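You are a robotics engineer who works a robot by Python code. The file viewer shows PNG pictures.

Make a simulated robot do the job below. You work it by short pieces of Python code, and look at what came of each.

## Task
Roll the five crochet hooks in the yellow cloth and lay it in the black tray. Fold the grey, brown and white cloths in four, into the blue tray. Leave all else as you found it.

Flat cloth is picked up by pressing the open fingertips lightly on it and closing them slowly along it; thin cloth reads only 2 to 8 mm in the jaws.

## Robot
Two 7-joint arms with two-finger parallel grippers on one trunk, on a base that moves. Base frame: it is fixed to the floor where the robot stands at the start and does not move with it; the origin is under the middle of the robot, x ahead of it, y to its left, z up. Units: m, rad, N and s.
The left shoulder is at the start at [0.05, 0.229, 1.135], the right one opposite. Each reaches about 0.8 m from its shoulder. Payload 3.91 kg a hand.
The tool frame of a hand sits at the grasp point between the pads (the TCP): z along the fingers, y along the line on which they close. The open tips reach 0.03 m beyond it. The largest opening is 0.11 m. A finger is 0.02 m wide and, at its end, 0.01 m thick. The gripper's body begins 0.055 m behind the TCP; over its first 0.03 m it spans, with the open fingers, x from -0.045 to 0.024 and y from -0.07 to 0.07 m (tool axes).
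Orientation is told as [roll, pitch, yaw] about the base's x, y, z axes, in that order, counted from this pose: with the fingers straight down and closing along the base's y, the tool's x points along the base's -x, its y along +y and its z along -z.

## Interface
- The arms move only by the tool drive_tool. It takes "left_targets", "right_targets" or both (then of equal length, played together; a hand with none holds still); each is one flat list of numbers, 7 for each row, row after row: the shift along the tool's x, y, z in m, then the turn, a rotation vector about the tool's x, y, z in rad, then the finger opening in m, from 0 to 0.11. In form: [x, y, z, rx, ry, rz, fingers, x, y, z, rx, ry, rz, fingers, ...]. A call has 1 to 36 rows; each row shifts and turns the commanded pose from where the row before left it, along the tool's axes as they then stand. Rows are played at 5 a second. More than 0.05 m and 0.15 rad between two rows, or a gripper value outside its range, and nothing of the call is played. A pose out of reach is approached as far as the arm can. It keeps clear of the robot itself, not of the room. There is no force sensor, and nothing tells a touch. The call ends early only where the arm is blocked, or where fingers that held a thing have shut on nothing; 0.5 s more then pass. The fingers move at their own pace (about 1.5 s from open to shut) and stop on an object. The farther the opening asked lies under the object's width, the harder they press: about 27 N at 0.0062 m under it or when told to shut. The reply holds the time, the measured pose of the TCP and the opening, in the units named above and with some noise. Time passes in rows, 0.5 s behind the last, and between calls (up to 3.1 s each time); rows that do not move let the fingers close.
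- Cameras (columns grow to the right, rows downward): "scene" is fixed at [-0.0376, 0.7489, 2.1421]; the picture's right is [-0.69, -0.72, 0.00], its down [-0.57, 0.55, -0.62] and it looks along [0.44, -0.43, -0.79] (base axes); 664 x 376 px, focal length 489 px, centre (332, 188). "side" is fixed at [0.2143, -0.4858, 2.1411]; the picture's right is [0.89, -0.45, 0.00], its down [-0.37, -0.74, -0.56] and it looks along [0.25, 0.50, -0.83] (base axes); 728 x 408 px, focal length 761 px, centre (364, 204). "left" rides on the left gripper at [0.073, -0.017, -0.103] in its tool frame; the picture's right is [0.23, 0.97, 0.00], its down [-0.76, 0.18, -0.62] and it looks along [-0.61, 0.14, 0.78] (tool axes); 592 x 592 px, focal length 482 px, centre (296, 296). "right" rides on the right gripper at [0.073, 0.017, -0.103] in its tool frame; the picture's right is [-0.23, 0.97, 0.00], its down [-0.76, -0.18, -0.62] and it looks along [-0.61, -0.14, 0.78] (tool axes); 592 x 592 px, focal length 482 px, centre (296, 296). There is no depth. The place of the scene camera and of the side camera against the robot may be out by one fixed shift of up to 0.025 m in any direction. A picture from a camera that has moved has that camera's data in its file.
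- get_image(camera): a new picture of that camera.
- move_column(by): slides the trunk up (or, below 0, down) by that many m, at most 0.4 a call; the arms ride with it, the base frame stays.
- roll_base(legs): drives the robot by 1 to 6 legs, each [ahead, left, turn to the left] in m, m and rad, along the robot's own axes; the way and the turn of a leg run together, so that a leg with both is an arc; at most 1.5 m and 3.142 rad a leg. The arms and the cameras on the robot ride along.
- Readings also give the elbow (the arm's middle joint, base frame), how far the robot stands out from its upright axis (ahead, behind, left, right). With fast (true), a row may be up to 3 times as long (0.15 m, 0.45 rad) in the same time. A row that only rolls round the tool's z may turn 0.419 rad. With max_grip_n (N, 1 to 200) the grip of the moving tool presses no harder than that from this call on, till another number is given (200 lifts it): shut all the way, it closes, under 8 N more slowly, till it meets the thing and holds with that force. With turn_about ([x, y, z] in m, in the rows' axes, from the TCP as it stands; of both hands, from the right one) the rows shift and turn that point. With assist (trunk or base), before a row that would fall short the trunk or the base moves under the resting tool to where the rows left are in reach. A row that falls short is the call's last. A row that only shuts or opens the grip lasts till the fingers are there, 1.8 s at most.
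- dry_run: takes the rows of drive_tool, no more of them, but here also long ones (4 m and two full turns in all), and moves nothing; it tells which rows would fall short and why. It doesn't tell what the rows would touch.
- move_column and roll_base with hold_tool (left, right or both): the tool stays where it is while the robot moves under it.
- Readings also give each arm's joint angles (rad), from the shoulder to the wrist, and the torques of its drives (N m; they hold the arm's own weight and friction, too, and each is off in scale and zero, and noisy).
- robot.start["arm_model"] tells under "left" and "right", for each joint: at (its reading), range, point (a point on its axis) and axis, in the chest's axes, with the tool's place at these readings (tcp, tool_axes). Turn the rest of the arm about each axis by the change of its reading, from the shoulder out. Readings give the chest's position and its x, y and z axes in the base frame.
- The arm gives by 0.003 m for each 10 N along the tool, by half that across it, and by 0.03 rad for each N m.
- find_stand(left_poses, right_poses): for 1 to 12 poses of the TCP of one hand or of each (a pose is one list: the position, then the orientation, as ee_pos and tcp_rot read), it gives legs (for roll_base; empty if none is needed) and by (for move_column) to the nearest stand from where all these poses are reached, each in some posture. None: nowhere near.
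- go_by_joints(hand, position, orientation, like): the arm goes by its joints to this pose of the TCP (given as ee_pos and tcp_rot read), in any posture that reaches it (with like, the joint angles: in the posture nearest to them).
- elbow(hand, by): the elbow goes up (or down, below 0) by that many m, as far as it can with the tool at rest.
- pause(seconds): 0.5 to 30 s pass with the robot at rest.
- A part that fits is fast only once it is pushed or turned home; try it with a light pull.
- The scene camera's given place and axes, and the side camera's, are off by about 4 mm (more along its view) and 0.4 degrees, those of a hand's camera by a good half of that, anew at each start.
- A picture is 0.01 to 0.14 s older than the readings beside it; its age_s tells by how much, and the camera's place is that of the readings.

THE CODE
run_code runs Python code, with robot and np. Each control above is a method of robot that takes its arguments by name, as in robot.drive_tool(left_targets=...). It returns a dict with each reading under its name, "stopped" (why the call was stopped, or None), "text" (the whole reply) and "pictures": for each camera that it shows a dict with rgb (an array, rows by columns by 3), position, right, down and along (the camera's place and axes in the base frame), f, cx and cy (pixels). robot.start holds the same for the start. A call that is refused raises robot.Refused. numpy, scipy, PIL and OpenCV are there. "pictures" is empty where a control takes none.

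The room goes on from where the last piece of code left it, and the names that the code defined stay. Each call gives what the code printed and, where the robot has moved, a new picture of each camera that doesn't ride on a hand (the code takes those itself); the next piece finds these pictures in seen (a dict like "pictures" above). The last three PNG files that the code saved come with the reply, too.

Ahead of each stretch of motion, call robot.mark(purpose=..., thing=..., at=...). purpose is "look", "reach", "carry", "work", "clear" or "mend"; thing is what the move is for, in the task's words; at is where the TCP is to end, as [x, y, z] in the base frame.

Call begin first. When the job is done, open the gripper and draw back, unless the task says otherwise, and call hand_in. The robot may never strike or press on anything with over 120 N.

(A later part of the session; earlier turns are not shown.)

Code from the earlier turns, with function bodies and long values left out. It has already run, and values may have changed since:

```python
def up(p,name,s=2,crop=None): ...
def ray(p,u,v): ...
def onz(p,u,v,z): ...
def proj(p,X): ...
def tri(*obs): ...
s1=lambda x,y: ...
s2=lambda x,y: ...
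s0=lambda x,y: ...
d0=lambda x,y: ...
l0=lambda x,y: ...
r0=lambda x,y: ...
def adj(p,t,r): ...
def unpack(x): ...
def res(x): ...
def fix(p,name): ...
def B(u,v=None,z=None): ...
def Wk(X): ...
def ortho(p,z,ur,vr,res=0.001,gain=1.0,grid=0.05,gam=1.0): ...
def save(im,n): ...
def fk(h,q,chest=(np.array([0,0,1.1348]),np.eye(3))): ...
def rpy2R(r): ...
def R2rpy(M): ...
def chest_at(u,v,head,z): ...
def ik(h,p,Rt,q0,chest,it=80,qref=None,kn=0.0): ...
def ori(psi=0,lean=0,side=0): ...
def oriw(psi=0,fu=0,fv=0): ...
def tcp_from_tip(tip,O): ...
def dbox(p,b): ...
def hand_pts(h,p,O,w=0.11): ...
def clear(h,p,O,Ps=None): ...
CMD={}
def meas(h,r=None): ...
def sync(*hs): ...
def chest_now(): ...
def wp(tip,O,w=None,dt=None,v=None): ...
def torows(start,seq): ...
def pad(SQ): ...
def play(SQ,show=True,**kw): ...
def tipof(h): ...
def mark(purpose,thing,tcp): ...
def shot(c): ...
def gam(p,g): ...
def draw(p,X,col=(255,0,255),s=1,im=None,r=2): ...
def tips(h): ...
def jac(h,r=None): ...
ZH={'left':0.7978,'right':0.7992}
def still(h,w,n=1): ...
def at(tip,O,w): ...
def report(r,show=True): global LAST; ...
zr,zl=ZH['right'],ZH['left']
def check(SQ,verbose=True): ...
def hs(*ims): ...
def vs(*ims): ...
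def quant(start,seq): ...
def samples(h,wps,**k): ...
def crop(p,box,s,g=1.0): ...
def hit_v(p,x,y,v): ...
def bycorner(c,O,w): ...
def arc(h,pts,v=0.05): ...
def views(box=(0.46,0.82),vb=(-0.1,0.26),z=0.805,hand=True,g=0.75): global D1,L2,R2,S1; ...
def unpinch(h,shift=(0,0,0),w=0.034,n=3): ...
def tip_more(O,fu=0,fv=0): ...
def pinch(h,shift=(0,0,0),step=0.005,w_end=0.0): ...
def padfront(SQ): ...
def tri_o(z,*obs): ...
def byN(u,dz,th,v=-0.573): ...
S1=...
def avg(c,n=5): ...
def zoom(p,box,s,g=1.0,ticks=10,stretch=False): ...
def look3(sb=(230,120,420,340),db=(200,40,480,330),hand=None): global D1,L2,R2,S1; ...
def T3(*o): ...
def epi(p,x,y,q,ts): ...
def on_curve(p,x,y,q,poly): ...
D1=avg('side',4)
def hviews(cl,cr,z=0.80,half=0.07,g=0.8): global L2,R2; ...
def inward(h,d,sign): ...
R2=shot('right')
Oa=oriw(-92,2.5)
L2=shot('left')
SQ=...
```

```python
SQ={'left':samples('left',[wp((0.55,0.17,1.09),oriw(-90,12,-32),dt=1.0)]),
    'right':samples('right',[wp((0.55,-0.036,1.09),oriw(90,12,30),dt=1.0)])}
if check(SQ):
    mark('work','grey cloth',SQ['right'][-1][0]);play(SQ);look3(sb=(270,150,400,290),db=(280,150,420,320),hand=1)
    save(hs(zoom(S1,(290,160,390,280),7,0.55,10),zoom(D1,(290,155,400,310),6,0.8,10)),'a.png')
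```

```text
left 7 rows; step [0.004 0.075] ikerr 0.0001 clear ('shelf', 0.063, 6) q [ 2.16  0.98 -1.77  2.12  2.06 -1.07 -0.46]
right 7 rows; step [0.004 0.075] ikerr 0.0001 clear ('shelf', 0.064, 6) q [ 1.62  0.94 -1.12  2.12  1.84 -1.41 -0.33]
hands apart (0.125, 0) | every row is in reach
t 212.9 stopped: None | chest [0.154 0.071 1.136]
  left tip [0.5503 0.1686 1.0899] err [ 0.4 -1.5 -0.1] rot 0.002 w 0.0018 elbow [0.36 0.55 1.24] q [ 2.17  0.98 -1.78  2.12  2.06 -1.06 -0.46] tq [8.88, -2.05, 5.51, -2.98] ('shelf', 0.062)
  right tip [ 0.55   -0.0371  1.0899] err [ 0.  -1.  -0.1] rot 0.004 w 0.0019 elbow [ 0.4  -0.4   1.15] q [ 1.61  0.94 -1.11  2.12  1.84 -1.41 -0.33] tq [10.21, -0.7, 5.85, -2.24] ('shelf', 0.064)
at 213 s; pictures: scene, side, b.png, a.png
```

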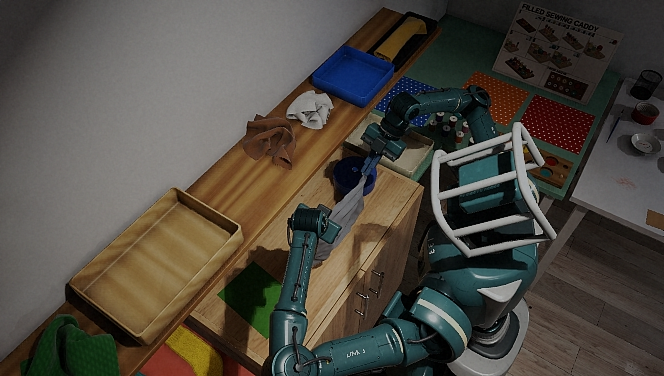

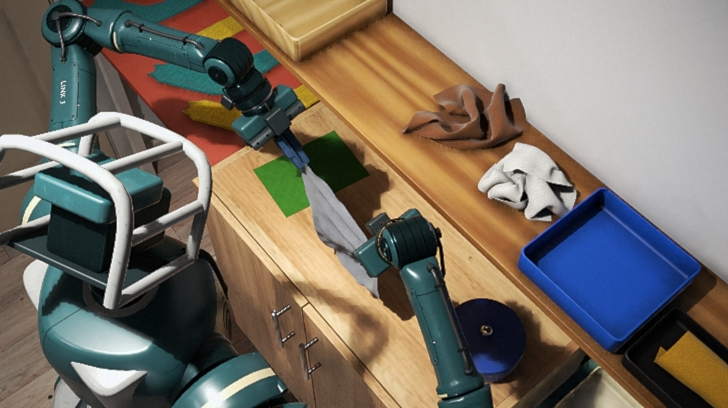

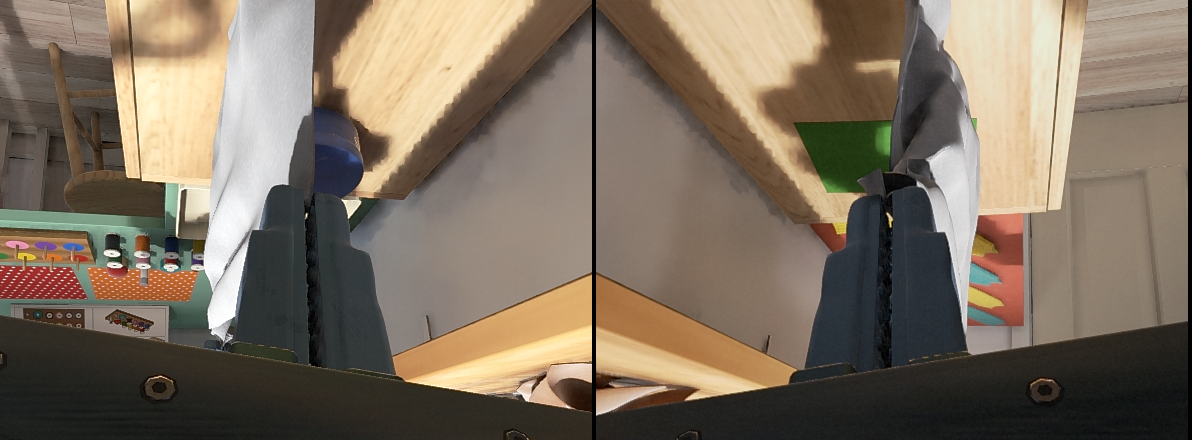

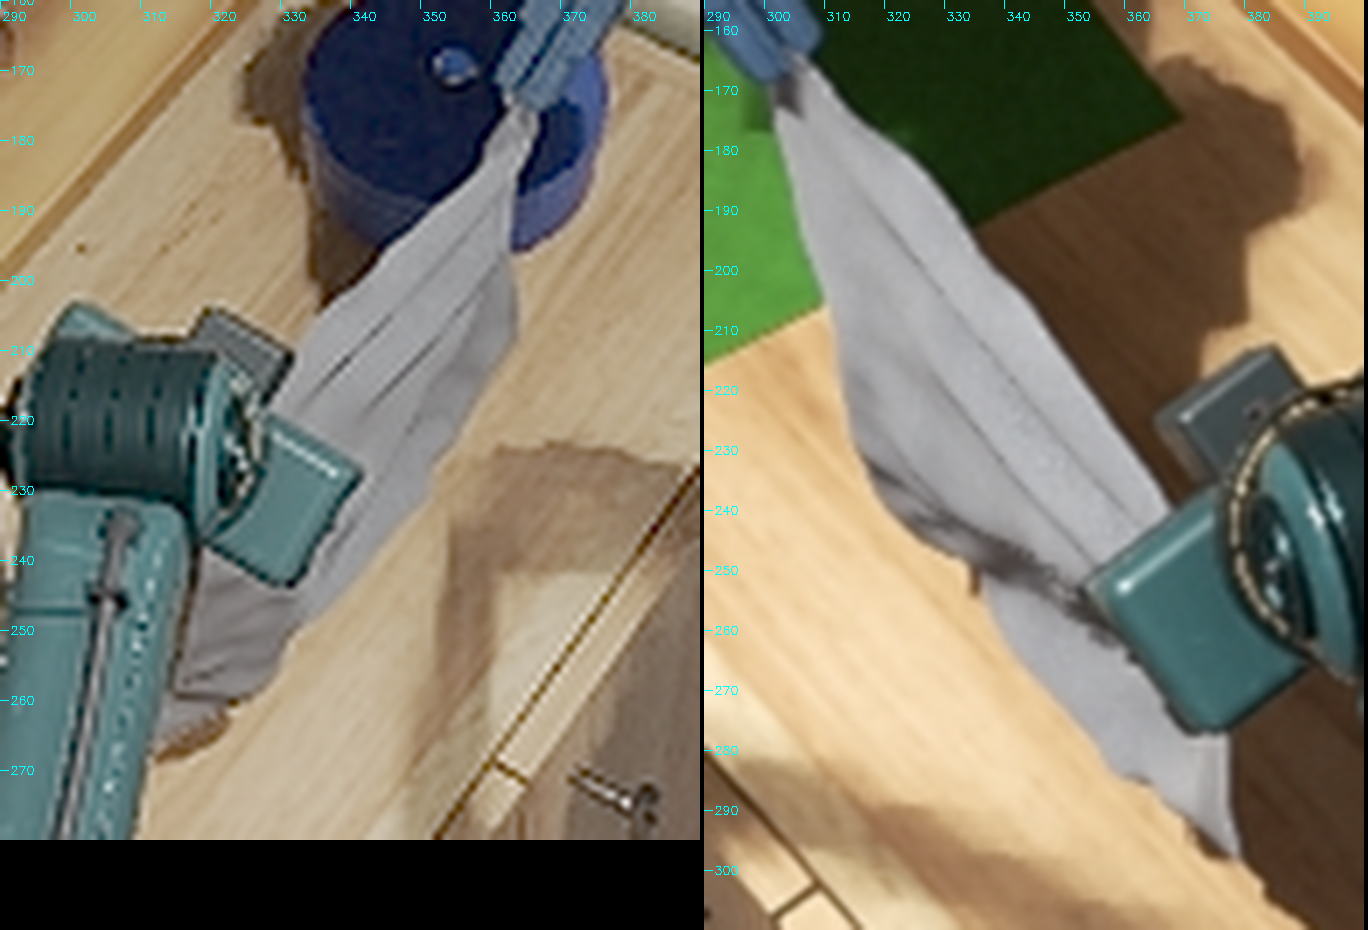

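```python
Sout=[(364,175),(363,195),(364,208),(358,218),(352,231),(342,242),(332,251),(328,259),(322,262),(311,268)]
for px in[(379,298),(365,286),(355,280),(342,265),(335,250),(319,240),(313,222),(310,200)]:
    o,d=ray(D1,*px);print(px,on_curve(D1,*px,S1,Sout),[Wk(onz(D1,*px,z)).round(3) for z in(0.8,0.85,0.9,0.95)])
Sfar=[(362,176),(358,185),(345,197),(335,206),(329,216)]
for px in[(340,200),(350,213),(360,227),(367,238)]: print('far',px,on_curve(D1,*px,S1,Sfar))
print(proj(D1,B(tipof('left'))),proj(D1,B(tipof('right'))),proj(S1,B(tipof('left'))),proj(S1,B(tipof('right'))))
save(hs(zoom(L2,(170,0,360,370),2.6,1.3,20),zoom(R2,(240,0,420,370),2.6,1.0,20)),'a.png')
```

```text
(379, 298) (array([ 0.5504, -0.0409,  0.9033]), 0.0) [array([ 0.586, -0.001,  0.8  ]), array([ 0.569, -0.021,  0.85 ]), array([ 0.552, -0.04 ,  0.9  ]), array([ 0.534, -0.059,  0.95 ])]
(365, 286) (array([0.5998, 0.058 , 0.7483]), 0.0) [array([0.582, 0.037, 0.8  ]), array([0.565, 0.016, 0.85 ]), array([ 0.548, -0.004,  0.9  ]), array([ 0.53 , -0.025,  0.95 ])]
(355, 280) (array([0.5439, 0.0204, 0.892 ]), 0.1) [array([0.575, 0.06 , 0.8  ]), array([0.558, 0.038, 0.85 ]), array([0.541, 0.017, 0.9  ]), array([ 0.524, -0.004,  0.95 ])]
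(342, 265) (array([0.5558, 0.0753, 0.8608]), 0.0) [array([0.577, 0.103, 0.8  ]), array([0.56, 0.08, 0.85]), array([0.542, 0.057, 0.9  ]), array([0.525, 0.034, 0.95 ])]
(335, 250) (array([0.5855, 0.1374, 0.8055]), 0.0) [array([0.587, 0.14 , 0.8  ]), array([0.57 , 0.116, 0.85 ]), array([0.553, 0.091, 0.9  ]), array([0.535, 0.067, 0.95 ])]
(319, 240) (array([0.5112, 0.0803, 0.9924]), 0.0) [array([0.577, 0.18 , 0.8  ]), array([0.56 , 0.154, 0.85 ]), array([0.543, 0.128, 0.9  ]), array([0.526, 0.102, 0.95 ])]
(313, 222) (array([0.5669, 0.1809, 0.877 ]), 0.1) [array([0.594, 0.223, 0.8  ]), array([0.576, 0.196, 0.85 ]), array([0.559, 0.168, 0.9  ]), array([0.541, 0.141, 0.95 ])]
(310, 200) (array([0.4946, 0.071 , 1.1428]), 0.1) [array([0.623, 0.272, 0.8  ]), array([0.604, 0.243, 0.85 ]), array([0.586, 0.213, 0.9  ]), array([0.567, 0.184, 0.95 ])]
far (340, 200) (array([0.5588, 0.0773, 1.0769]), 0.0)
far (350, 213) (array([0.5581, 0.0495, 1.0699]), 0.1)
far (360, 227) (array([0.5447, 0.0063, 1.0914]), 0.1)
far (367, 238) (array([ 0.551 , -0.0043,  1.064 ]), 0.8)
[302.66230554 164.4836502 ] [379.04645912 242.80374165] [323.81959945 223.62886992] [365.21308512 172.6229638 ]
at 213 s; pictures: a.png
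```

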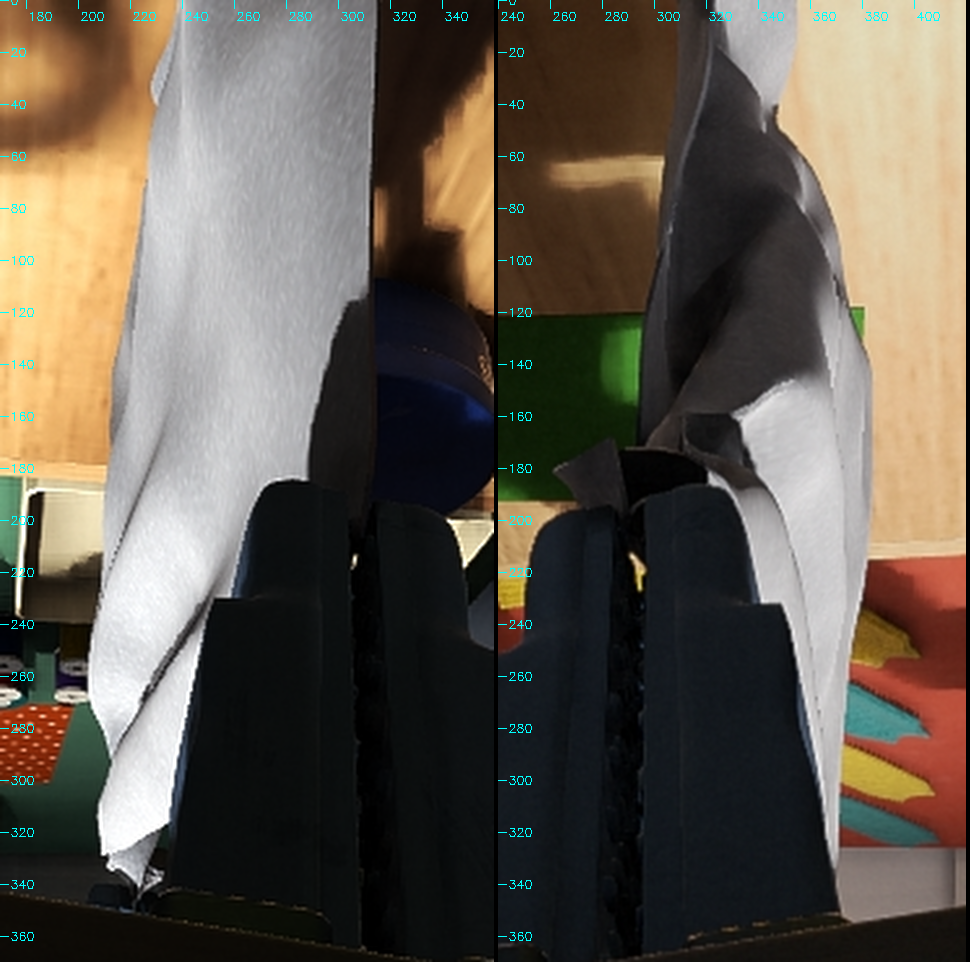

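```python
def both(path,vl,vr,smooth=0.5,lean=None):
    SQ={}
    for h,psi,sg,vv in(('left',-90,-1,vl),('right',90,1,vr)):
        SQ[h]=samples(h,[wp((u,vv,ZH[h]+dz),oriw(psi,fu,sg*le),dt=dt) for u,dz,fu,le,dt in path],smooth=smooth)
    return SQ
path=[(0.522,0.232,8,28,0.9),(0.535,0.205,8,26,0.5),(0.585,0.165,12,24,0.8),(0.655,0.095,22,20,1.2)]
SQ=both(path,0.165,-0.032)
if check(SQ):
    mark('work','grey cloth',SQ['right'][-1][0]);play(SQ);views(box=(0.46,0.74),vb=(-0.1,0.24),z=0.795)
```

```text
left 20 rows; step [0.016 0.03 ] ikerr 0.0001 clear ('shelf', 0.019, 14) q [ 1.85  0.7  -2.08  1.93  1.35 -0.73 -0.22]
right 20 rows; step [0.016 0.03 ] ikerr 0.0002 clear ('shelf', 0.018, 14) q [ 1.31  0.8  -1.42  1.94  1.18 -1.12 -0.4 ]
hands apart (0.16, 19) | every row is in reach
t 217.5 stopped: None | chest [0.154 0.071 1.135]
  left tip [0.6554 0.1638 0.8925] err [ 0.3 -1.2 -0.3] rot 0.004 w 0.0018 elbow [0.45 0.49 1.19] q [ 1.85  0.7  -2.08  1.93  1.34 -0.74 -0.22] tq [12.38, -0.91, 6.08, -0.69] ('shelf', 0.034)
  right tip [ 0.6542 -0.0326  0.8935] err [-0.8 -0.5 -0.7] rot 0.004 w 0.0019 elbow [ 0.43 -0.37  1.08] q [ 1.3   0.8  -1.41  1.94  1.18 -1.13 -0.41] tq [11.85, -0.32, 7.11, 0.14] ('shelf', 0.034)
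at 218 s; pictures: scene, side, a.png, b.png
```

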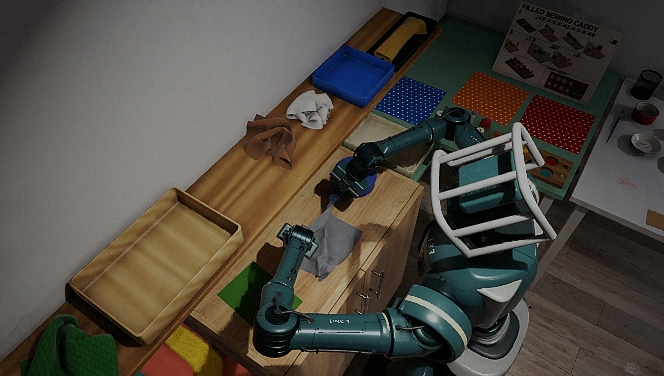

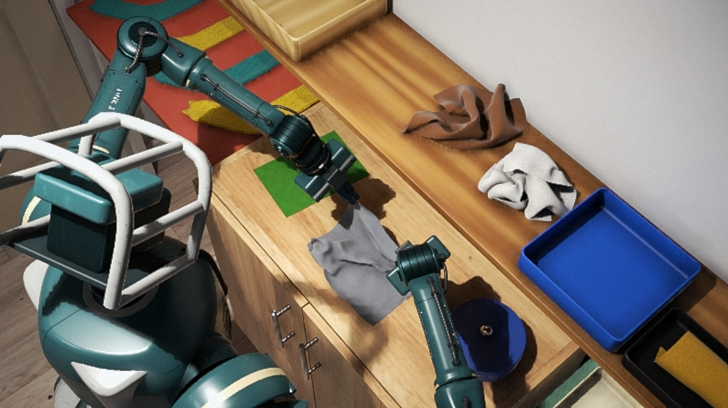

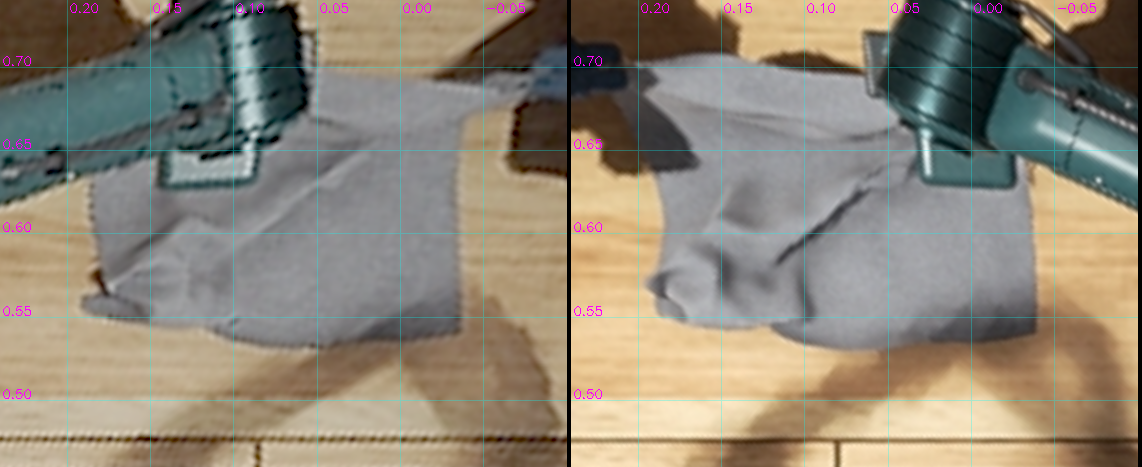

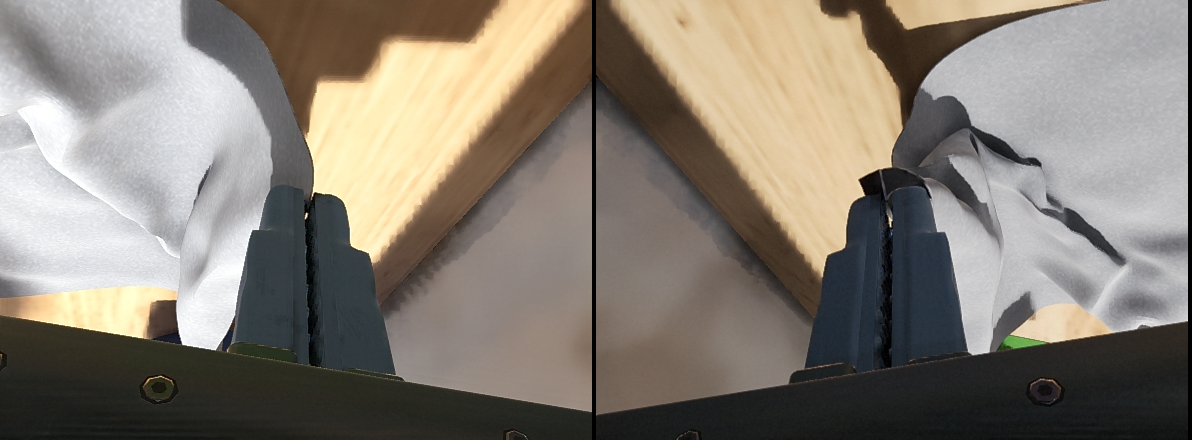

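```python
print(tipof('left'), tipof('right'))
```

```text
[0.655  0.165  0.8928] [ 0.655  -0.032   0.8942]
at 218 s; pictures: none, as the robot has not moved
```

```python
views(box=(0.46,0.82),vb=(-0.12,0.28),z=0.80)
save(hs(zoom(S1,(230,120,420,340),4,0.6,20),zoom(D1,(200,40,480,330),3,0.8,20)),'c.png')
```

```text
at 218 s; pictures: a.png, b.png, c.png
```

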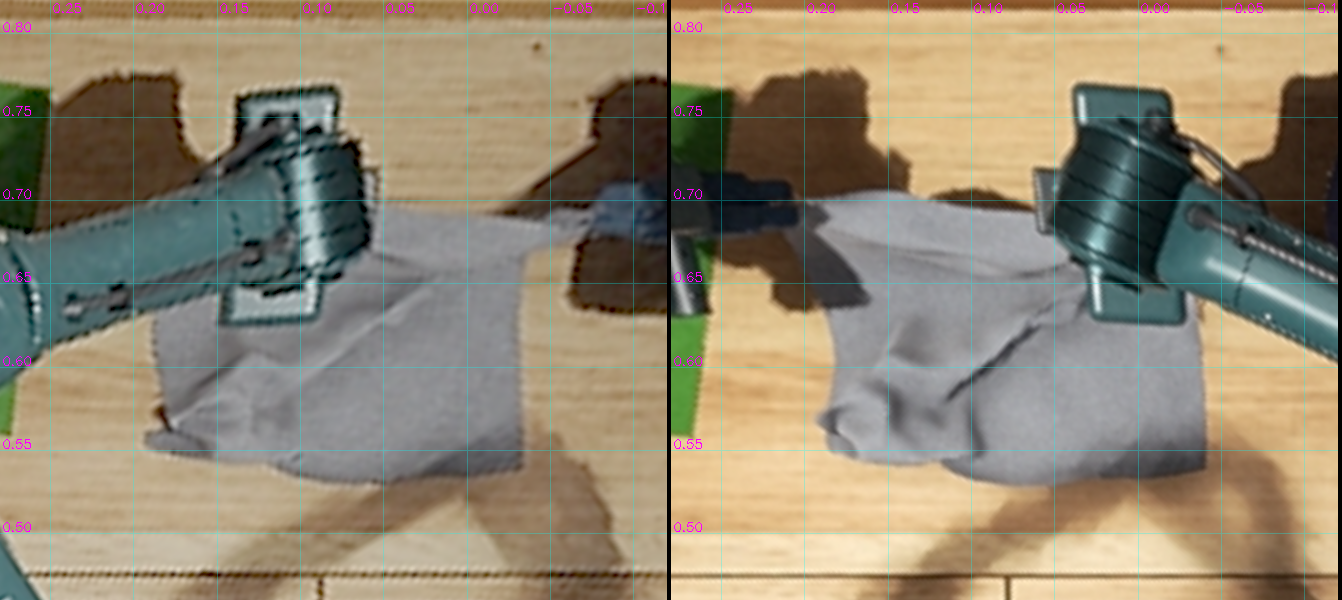

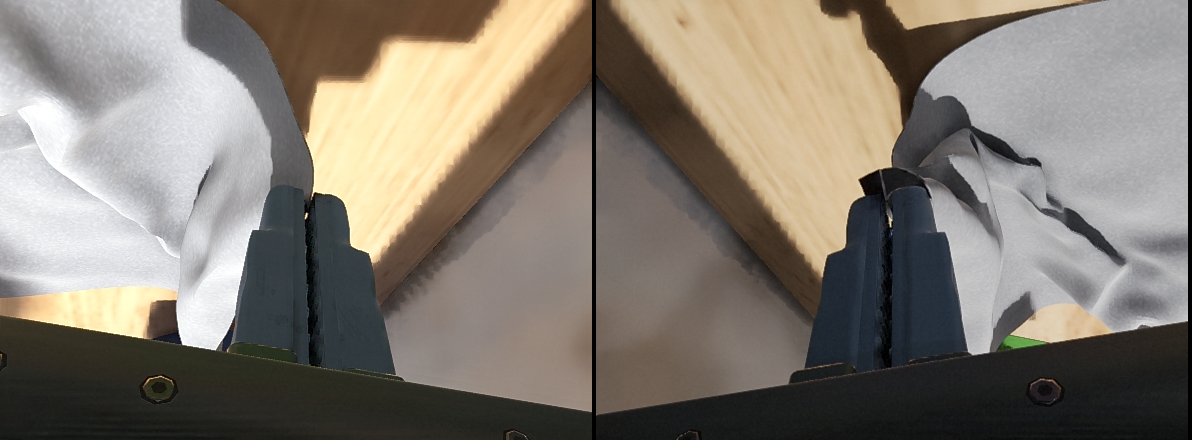

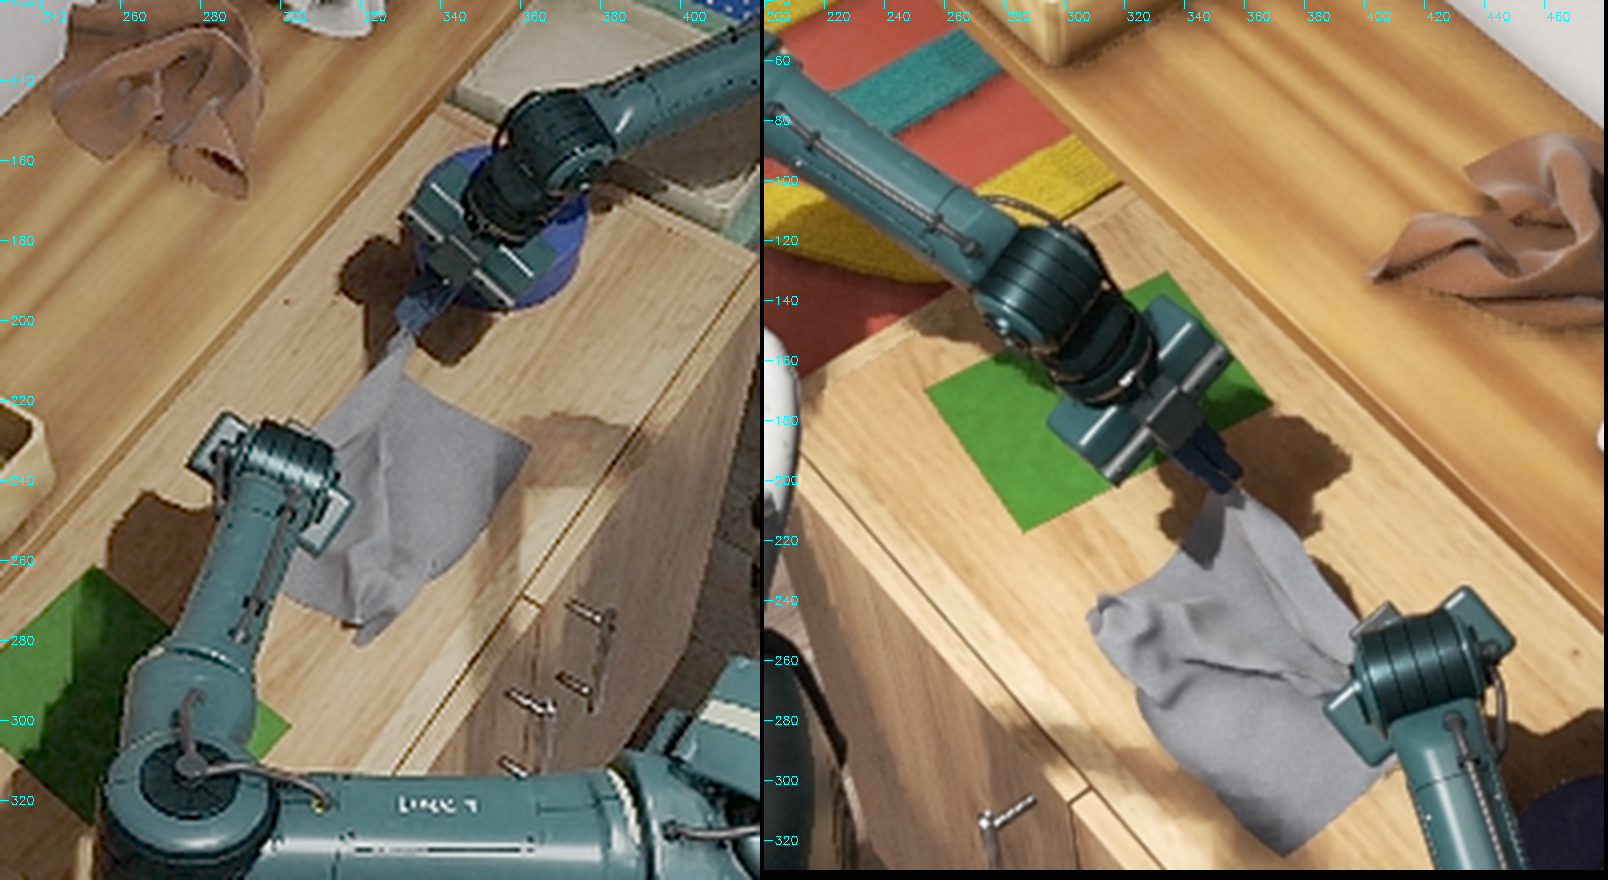

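```python
S1=avg('scene',6);D1=avg('side',6)
save(hs(zoom(S1,(295,225,365,295),10,0.8,10,True),zoom(D1,(295,215,385,305),8,0.9,10,True)),'a.png')
L2=shot('left');R2=shot('right')
save(hs(gam(L2,1.2)['rgb'],gam(R2,1.2)['rgb']),'b.png')
save(hs(ortho(L2,0.802,(0.50,0.70),(0.02,0.22),0.0003,grid=0.02,gam=1.3),ortho(R2,0.803,(0.50,0.70),(0.02,0.22),0.0003,grid=0.02,gam=1.3)),'c.png')
```

```text
at 218 s; pictures: a.png, b.png, c.png
```

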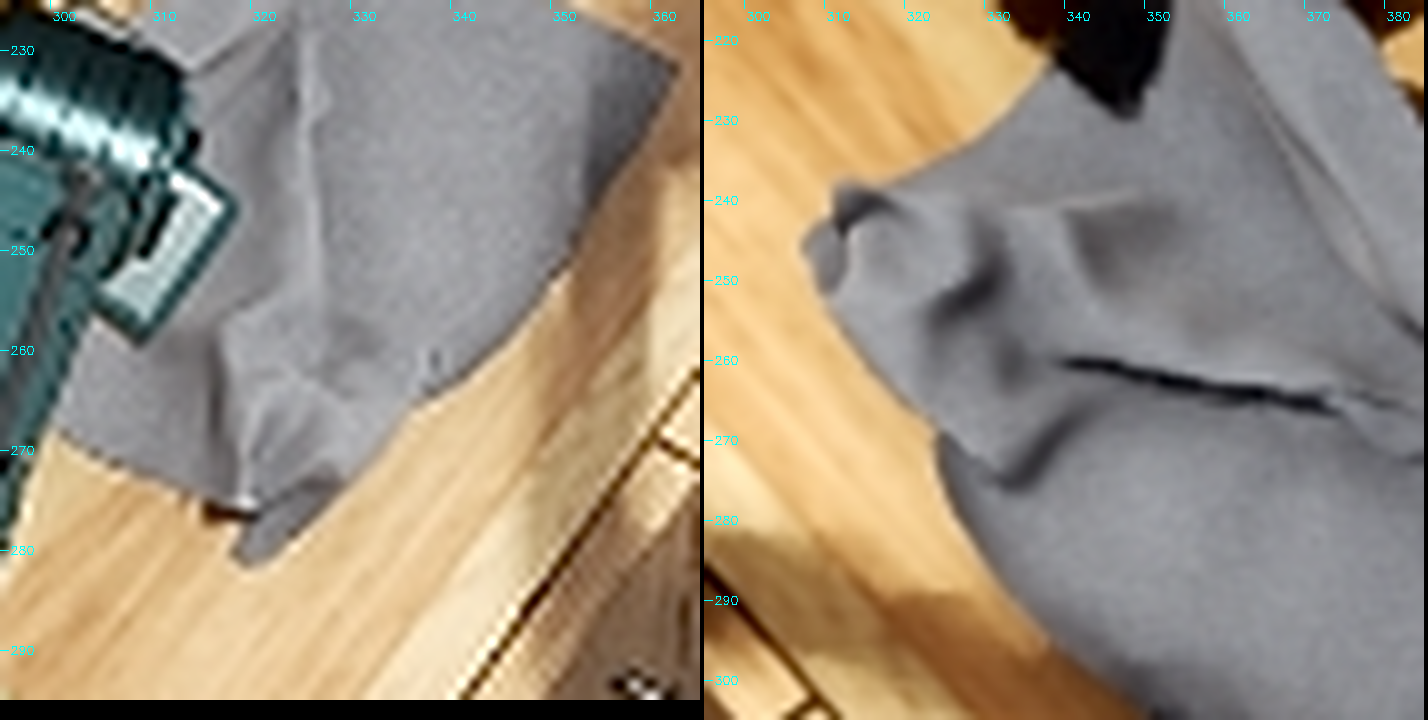

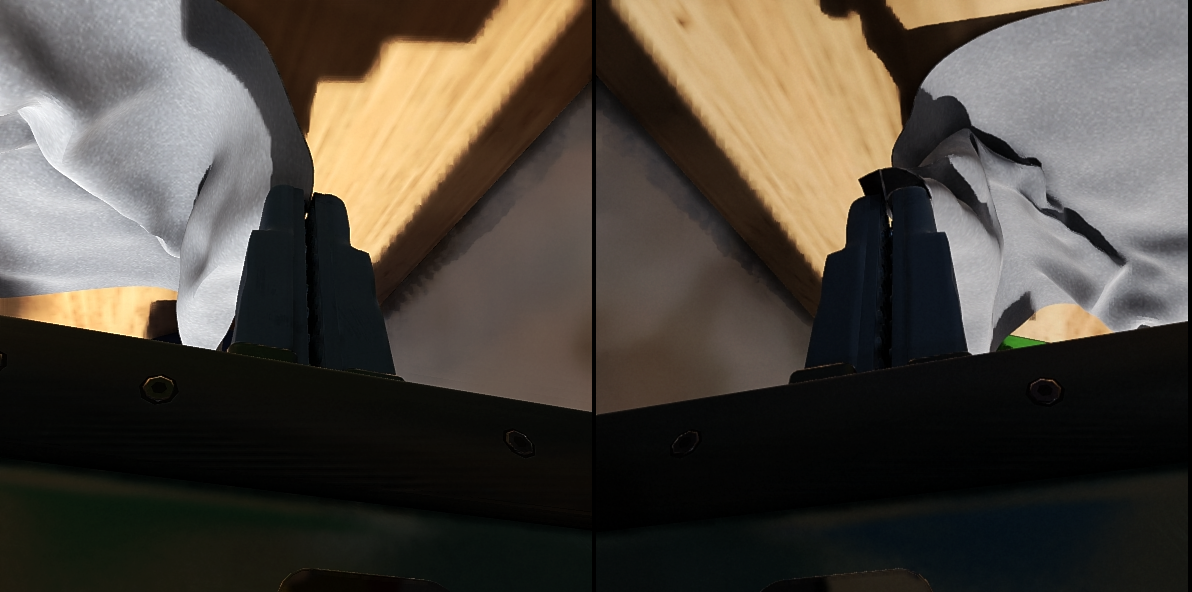

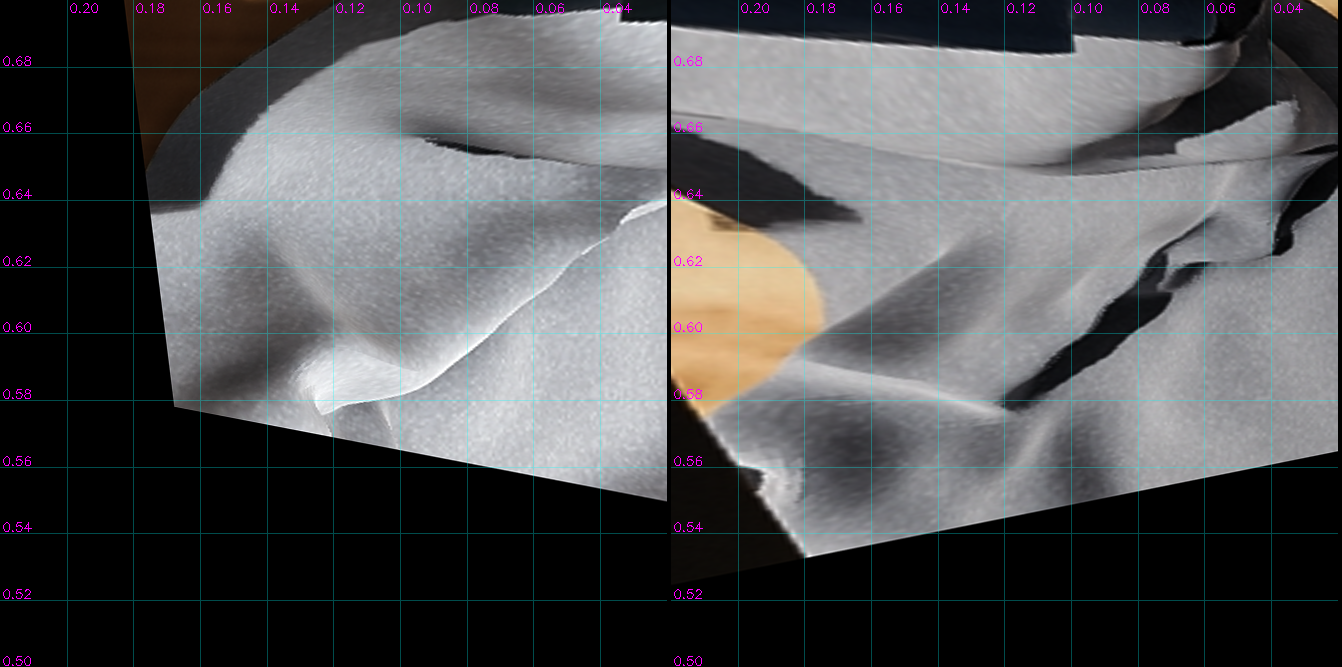

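```python
path=[(0.637,0.089,24,19,.4),(0.607,0.077,28,17,.45),(0.580,0.054,32,14,.5),(0.564,0.030,35,12,.45),(0.557,0.016,35,12,.4)]
SQ=both(path,0.171,-0.029)
if check(SQ):
    mark('work','grey cloth (first fold)',SQ['right'][-1][0])
    play(SQ)
    views(box=(0.46,0.76),vb=(-0.12,0.28),z=0.80,g=1.0)
```

```text
left 14 rows; step [0.014 0.033] ikerr 0.0 clear ('shelf', 0.037, 0) q [ 1.57  0.68 -2.18  2.31  0.42 -1.12  0.47]
right 14 rows; step [0.014 0.033] ikerr 0.0002 clear ('shelf', 0.036, 0) q [ 1.06  0.81 -1.62  2.31  0.4  -1.29  0.07]
hands apart (0.136, 11) | every row is in reach
t 221.0 stopped: None | chest [0.154 0.071 1.136]
  left tip [0.5577 0.1694 0.8144] err [ 0.7 -1.5  0.5] rot 0.002 w 0.0018 elbow [0.46 0.48 1.12] q [ 1.56  0.68 -2.16  2.3   0.42 -1.13  0.46] tq [10.48, 0.52, 4.75, 1.61] ('cab', 0.046)
  right tip [ 0.5562 -0.0294  0.8153] err [-0.7 -0.4  0.1] rot 0.003 w 0.0021 elbow [ 0.4  -0.37  1.02] q [ 1.06  0.82 -1.63  2.31  0.4  -1.29  0.07] tq [9.34, 0.45, 5.53, 1.21] ('cab', 0.047)
at 221 s; pictures: scene, side, a.png, b.png
```

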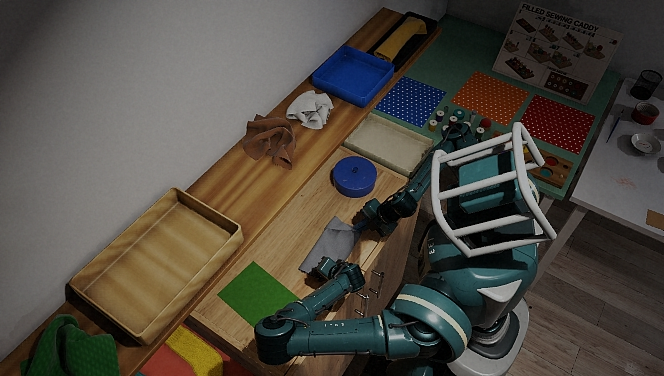

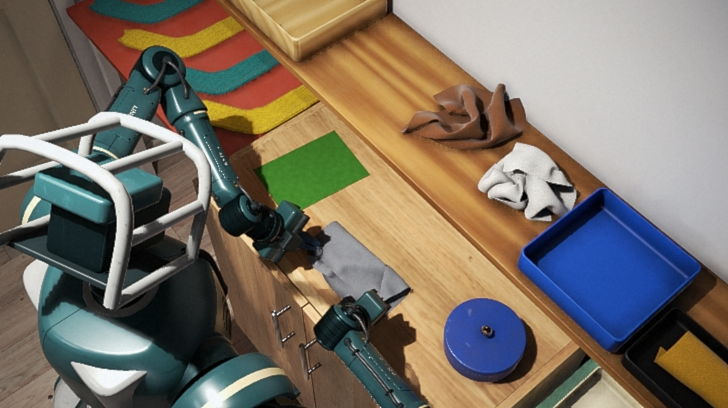

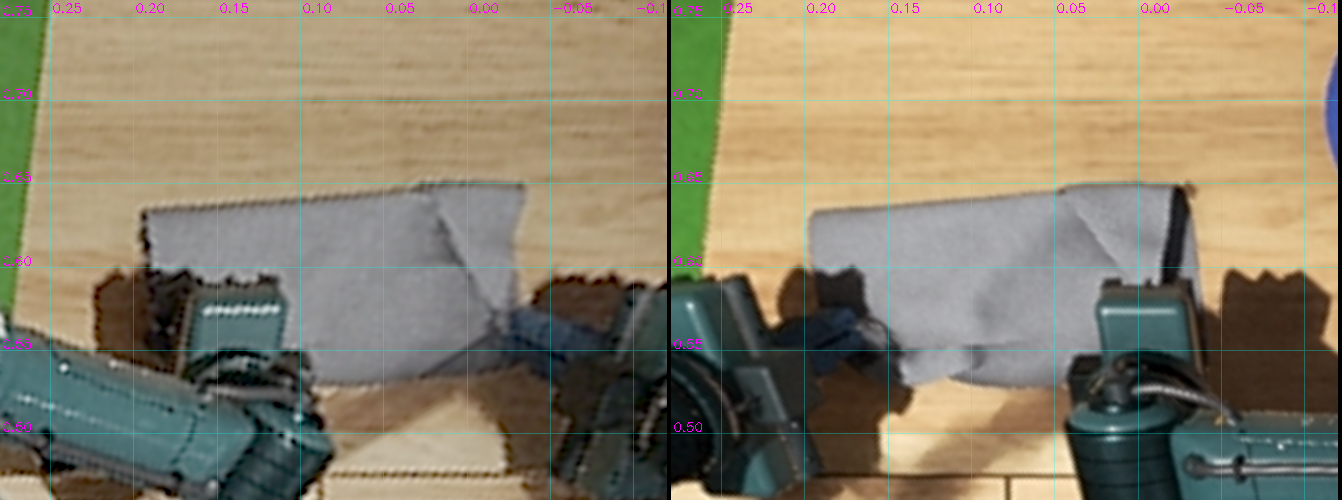

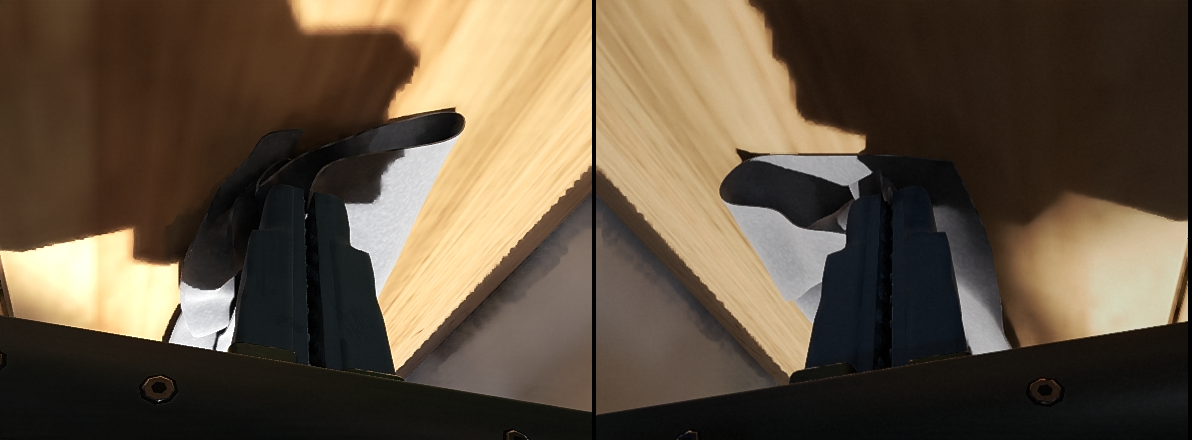

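```python
save(hs(zoom(L2,(140,80,480,360),2,0.55,40),zoom(R2,(100,100,440,380),2,0.55,40)),'b.png')
save(hs(ortho(L2,0.800,(0.50,0.68),(0.08,0.24),0.0003,grid=0.02,gam=0.6),ortho(R2,0.801,(0.50,0.68),(-0.08,0.08),0.0003,grid=0.02,gam=0.6)),'c.png')
```

```text
at 221 s; pictures: b.png, c.png
```

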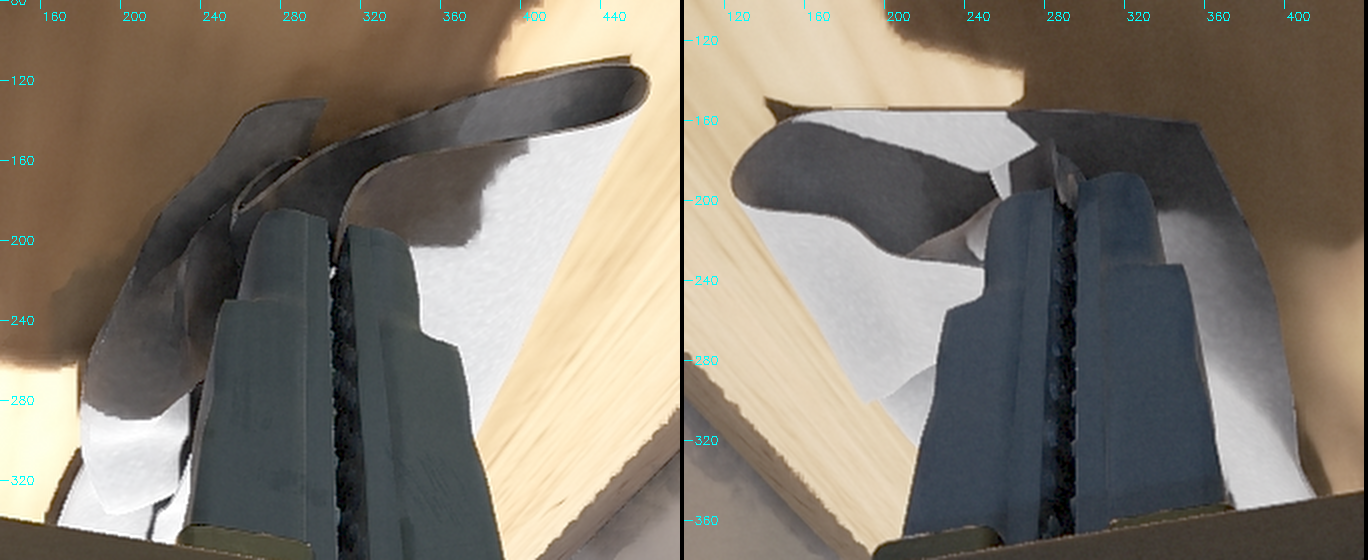

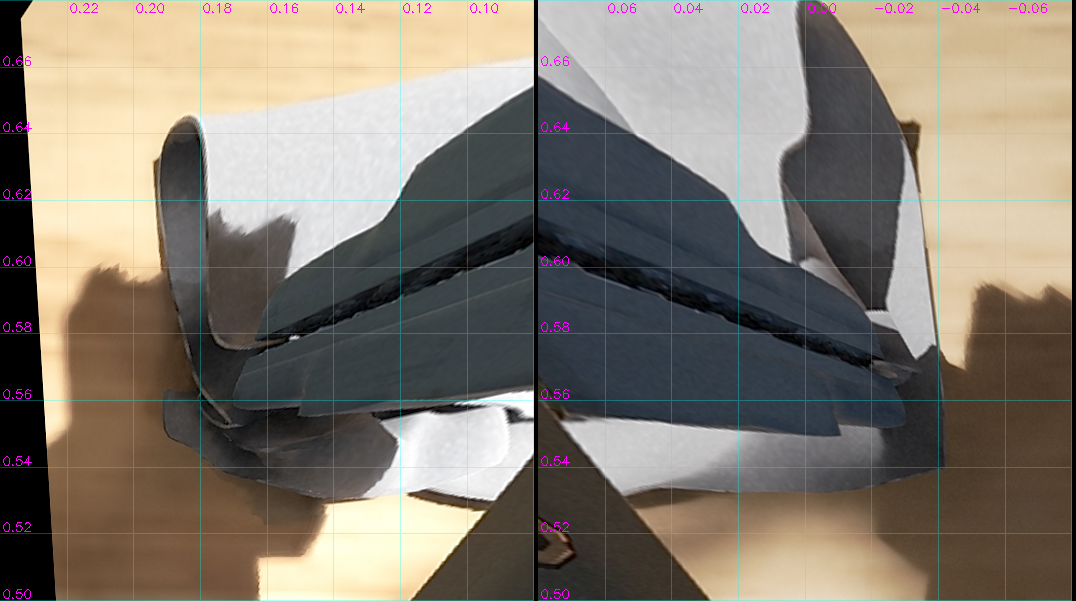

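```python
zl,zr=ZH['left'],ZH['right']
OL=oriw(-90,38,-12);OR=oriw(90,38,12)
SQ={'left':samples('left',[wp((0.550,0.172,zl+0.015),OL,dt=0.6)]),'right':samples('right',[wp((0.541,-0.031,zr+0.013),OR,dt=0.6)])}
if check(SQ):
    mark('work','grey cloth (first fold)',SQ['right'][-1][0]);play(SQ)
# open keeping the near finger fixed
def far_dir(h):
    y=CMD[h][1][:,1];return y if y[0]>0 else -y
SQ={}
for h in('left','right'):
    p,O,w=CMD[h];d=far_dir(h);SQ[h]=[(p+d*0.005,O,0.012),(p+d*0.008,O,0.018),(p+d*0.008,O,0.018)]
    s=SQ[h][-1];t=s[0]+0.03*O[:,2]
    SQ[h]+=samples(h,[wp(t+[-0.022,0,0.002],O,dt=0.6),wp(t+[-0.04,0,0.02],O,dt=0.5)],start=s)
if check(SQ):
    mark('clear','grey cloth',SQ['right'][-1][0]);play(SQ)
    views(box=(0.46,0.76),vb=(-0.12,0.28),z=0.80,g=0.7)
```

```text
left 5 rows; step [0.003 0.017] ikerr 0.0001 clear ('cab', 0.041, 3) q [ 1.52  0.68 -2.18  2.34  0.31 -1.19  0.51]
right 5 rows; step [0.006 0.017] ikerr 0.0002 clear ('cab', 0.045, 1) q [ 1.01  0.82 -1.66  2.36  0.26 -1.33  0.12]
hands apart (0.137, 0) | every row is in reach
t 222.4 stopped: None | chest [0.154 0.071 1.136]
  left tip [0.5511 0.1712 0.8128] err [ 1.1 -0.8 -0. ] rot 0.0 w 0.0018 elbow [0.45 0.48 1.11] q [ 1.52  0.68 -2.17  2.33  0.31 -1.19  0.5 ] tq [9.53, -0.32, 4.34, 2.08] ('cab', 0.041)
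  right tip [ 0.5401 -0.0315  0.812 ] err [-0.9 -0.5 -0.2] rot 0.001 w 0.0021 elbow [ 0.39 -0.37  1.01] q [ 1.    0.83 -1.66  2.37  0.26 -1.33  0.12] tq [8.26, 0.75, 5.23, 1.79] ('cab', 0.045)
left 11 rows; step [0.009 0.   ] ikerr 0.0002 clear ('cab', 0.043, 0) q [ 1.54  0.7  -2.17  2.48  0.32 -1.32  0.54]
right 11 rows; step [0.009 0.   ] ikerr 0.0054 clear ('cab', 0.046, 0) q [ 1.01  0.83 -1.66  2.49  0.25 -1.46  0.15]
hands apart (0.139, 0) | every row is in reach
t 225.0 stopped: None | chest [0.154 0.071 1.136]
  left tip [0.5174 0.171  0.8381] err [ 1.1 -1.6  0.4] rot 0.0 w 0.0178 elbow [0.45 0.48 1.12] q [ 1.54  0.69 -2.17  2.48  0.33 -1.32  0.54] tq [9.24, 0.56, 4.11, 2.4] ('cab', 0.08)
  right tip [ 0.5067 -0.032   0.8374] err [-0.6 -0.5  0.3] rot 0.002 w 0.0181 elbow [ 0.39 -0.37  1.02] q [ 1.02  0.83 -1.67  2.51  0.26 -1.46  0.16] tq [8.04, 0.76, 4.69, 1.71] ('cab', 0.086)
at 225 s; pictures: scene, side, a.png, b.png
```

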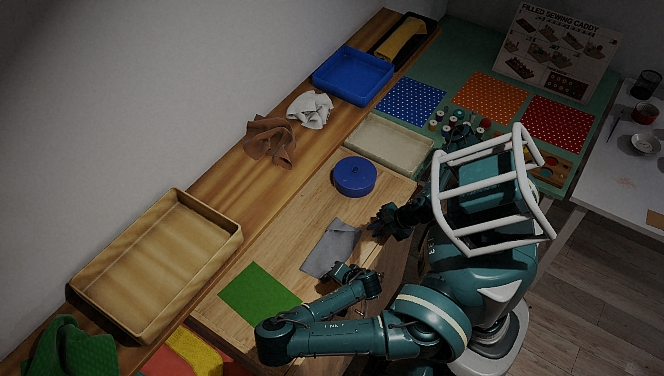

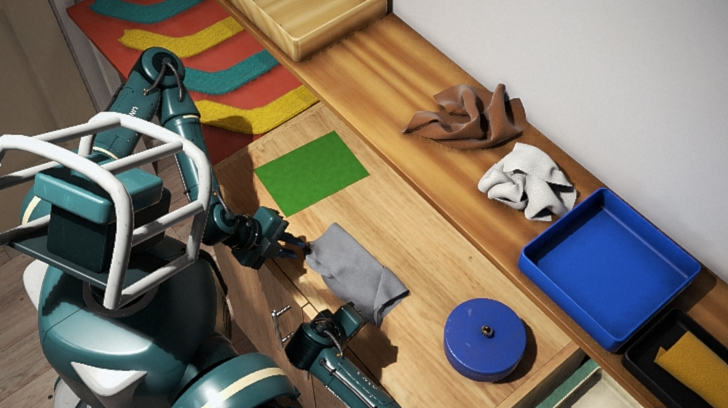

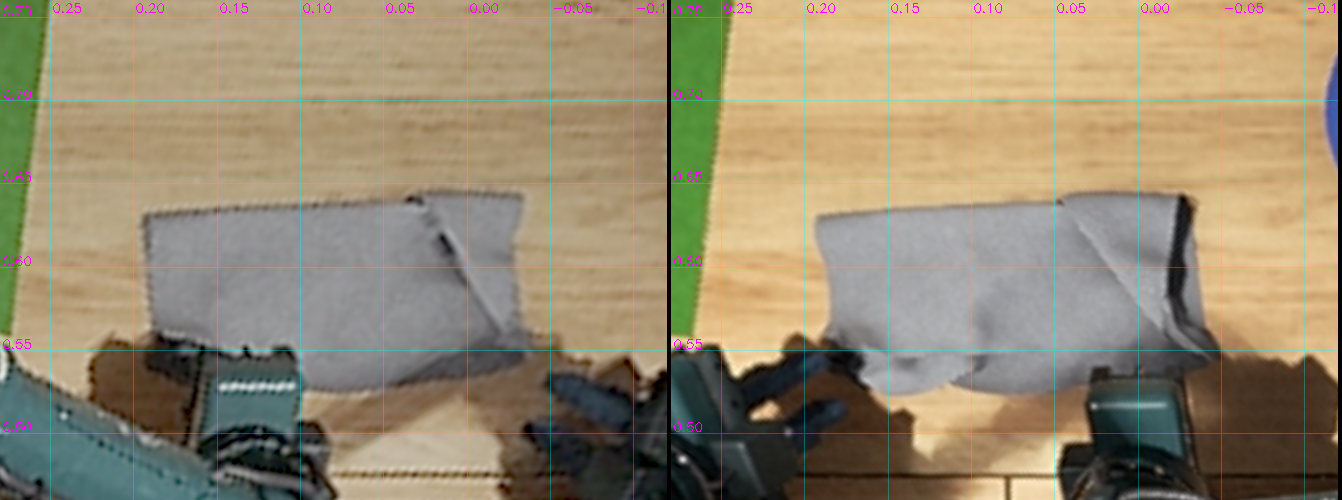

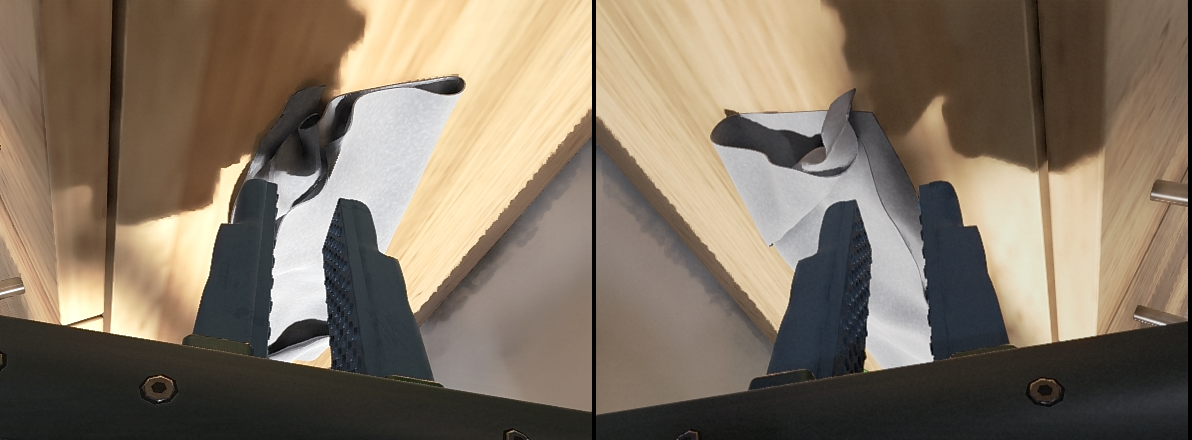

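```python
SQ={'left':samples('left',[wp((0.53,0.15,zl+0.065),oriw(-70,25,-8),0.025,dt=0.7),wp((0.575,0.02,zl+0.065),oriw(-15,4,-2),0.04,dt=1.6),wp((0.588,-0.018,zl+0.04),oriw(0,0,0),0.042,dt=0.7)]),
    'right':samples('right',[wp((0.51,-0.09,zr+0.08),oriw(72,28,12),0.022,dt=0.6),wp((0.535,-0.215,zr+0.125),oriw(0,5,12),0.036,dt=2.2)])}
if check(SQ):
    mark('reach','grey cloth (right short edge)',SQ['left'][-1][0]);play(SQ)
    hviews((0.59,-0.01),(0.59,-0.01),z=0.802,half=0.08,g=0.8)
```

```text
left 17 rows; step [0.018 0.129] ikerr 0.0001 clear ('shelf', 0.033, 15) q [ 1.42 -0.03 -1.64  1.33  1.44 -1.48  1.37]
right 17 rows; step [0.025 0.125] ikerr 0.0298 clear ('cab', 0.09, 0) q [ 1.25  1.35 -1.21  2.14  1.63 -1.44  0.77]
hands apart (0.081, 10) | right hand would fall short: row 1, 2, 3, 4 (row 1: joint 4 at its end (1 is at the shoulder); short by 0.004 m and 0.017 rad; another posture of the arm reaches the last pose; with assist the robot looks for a place from which the rows are in reach)
at 225 s; pictures: scene, side
```

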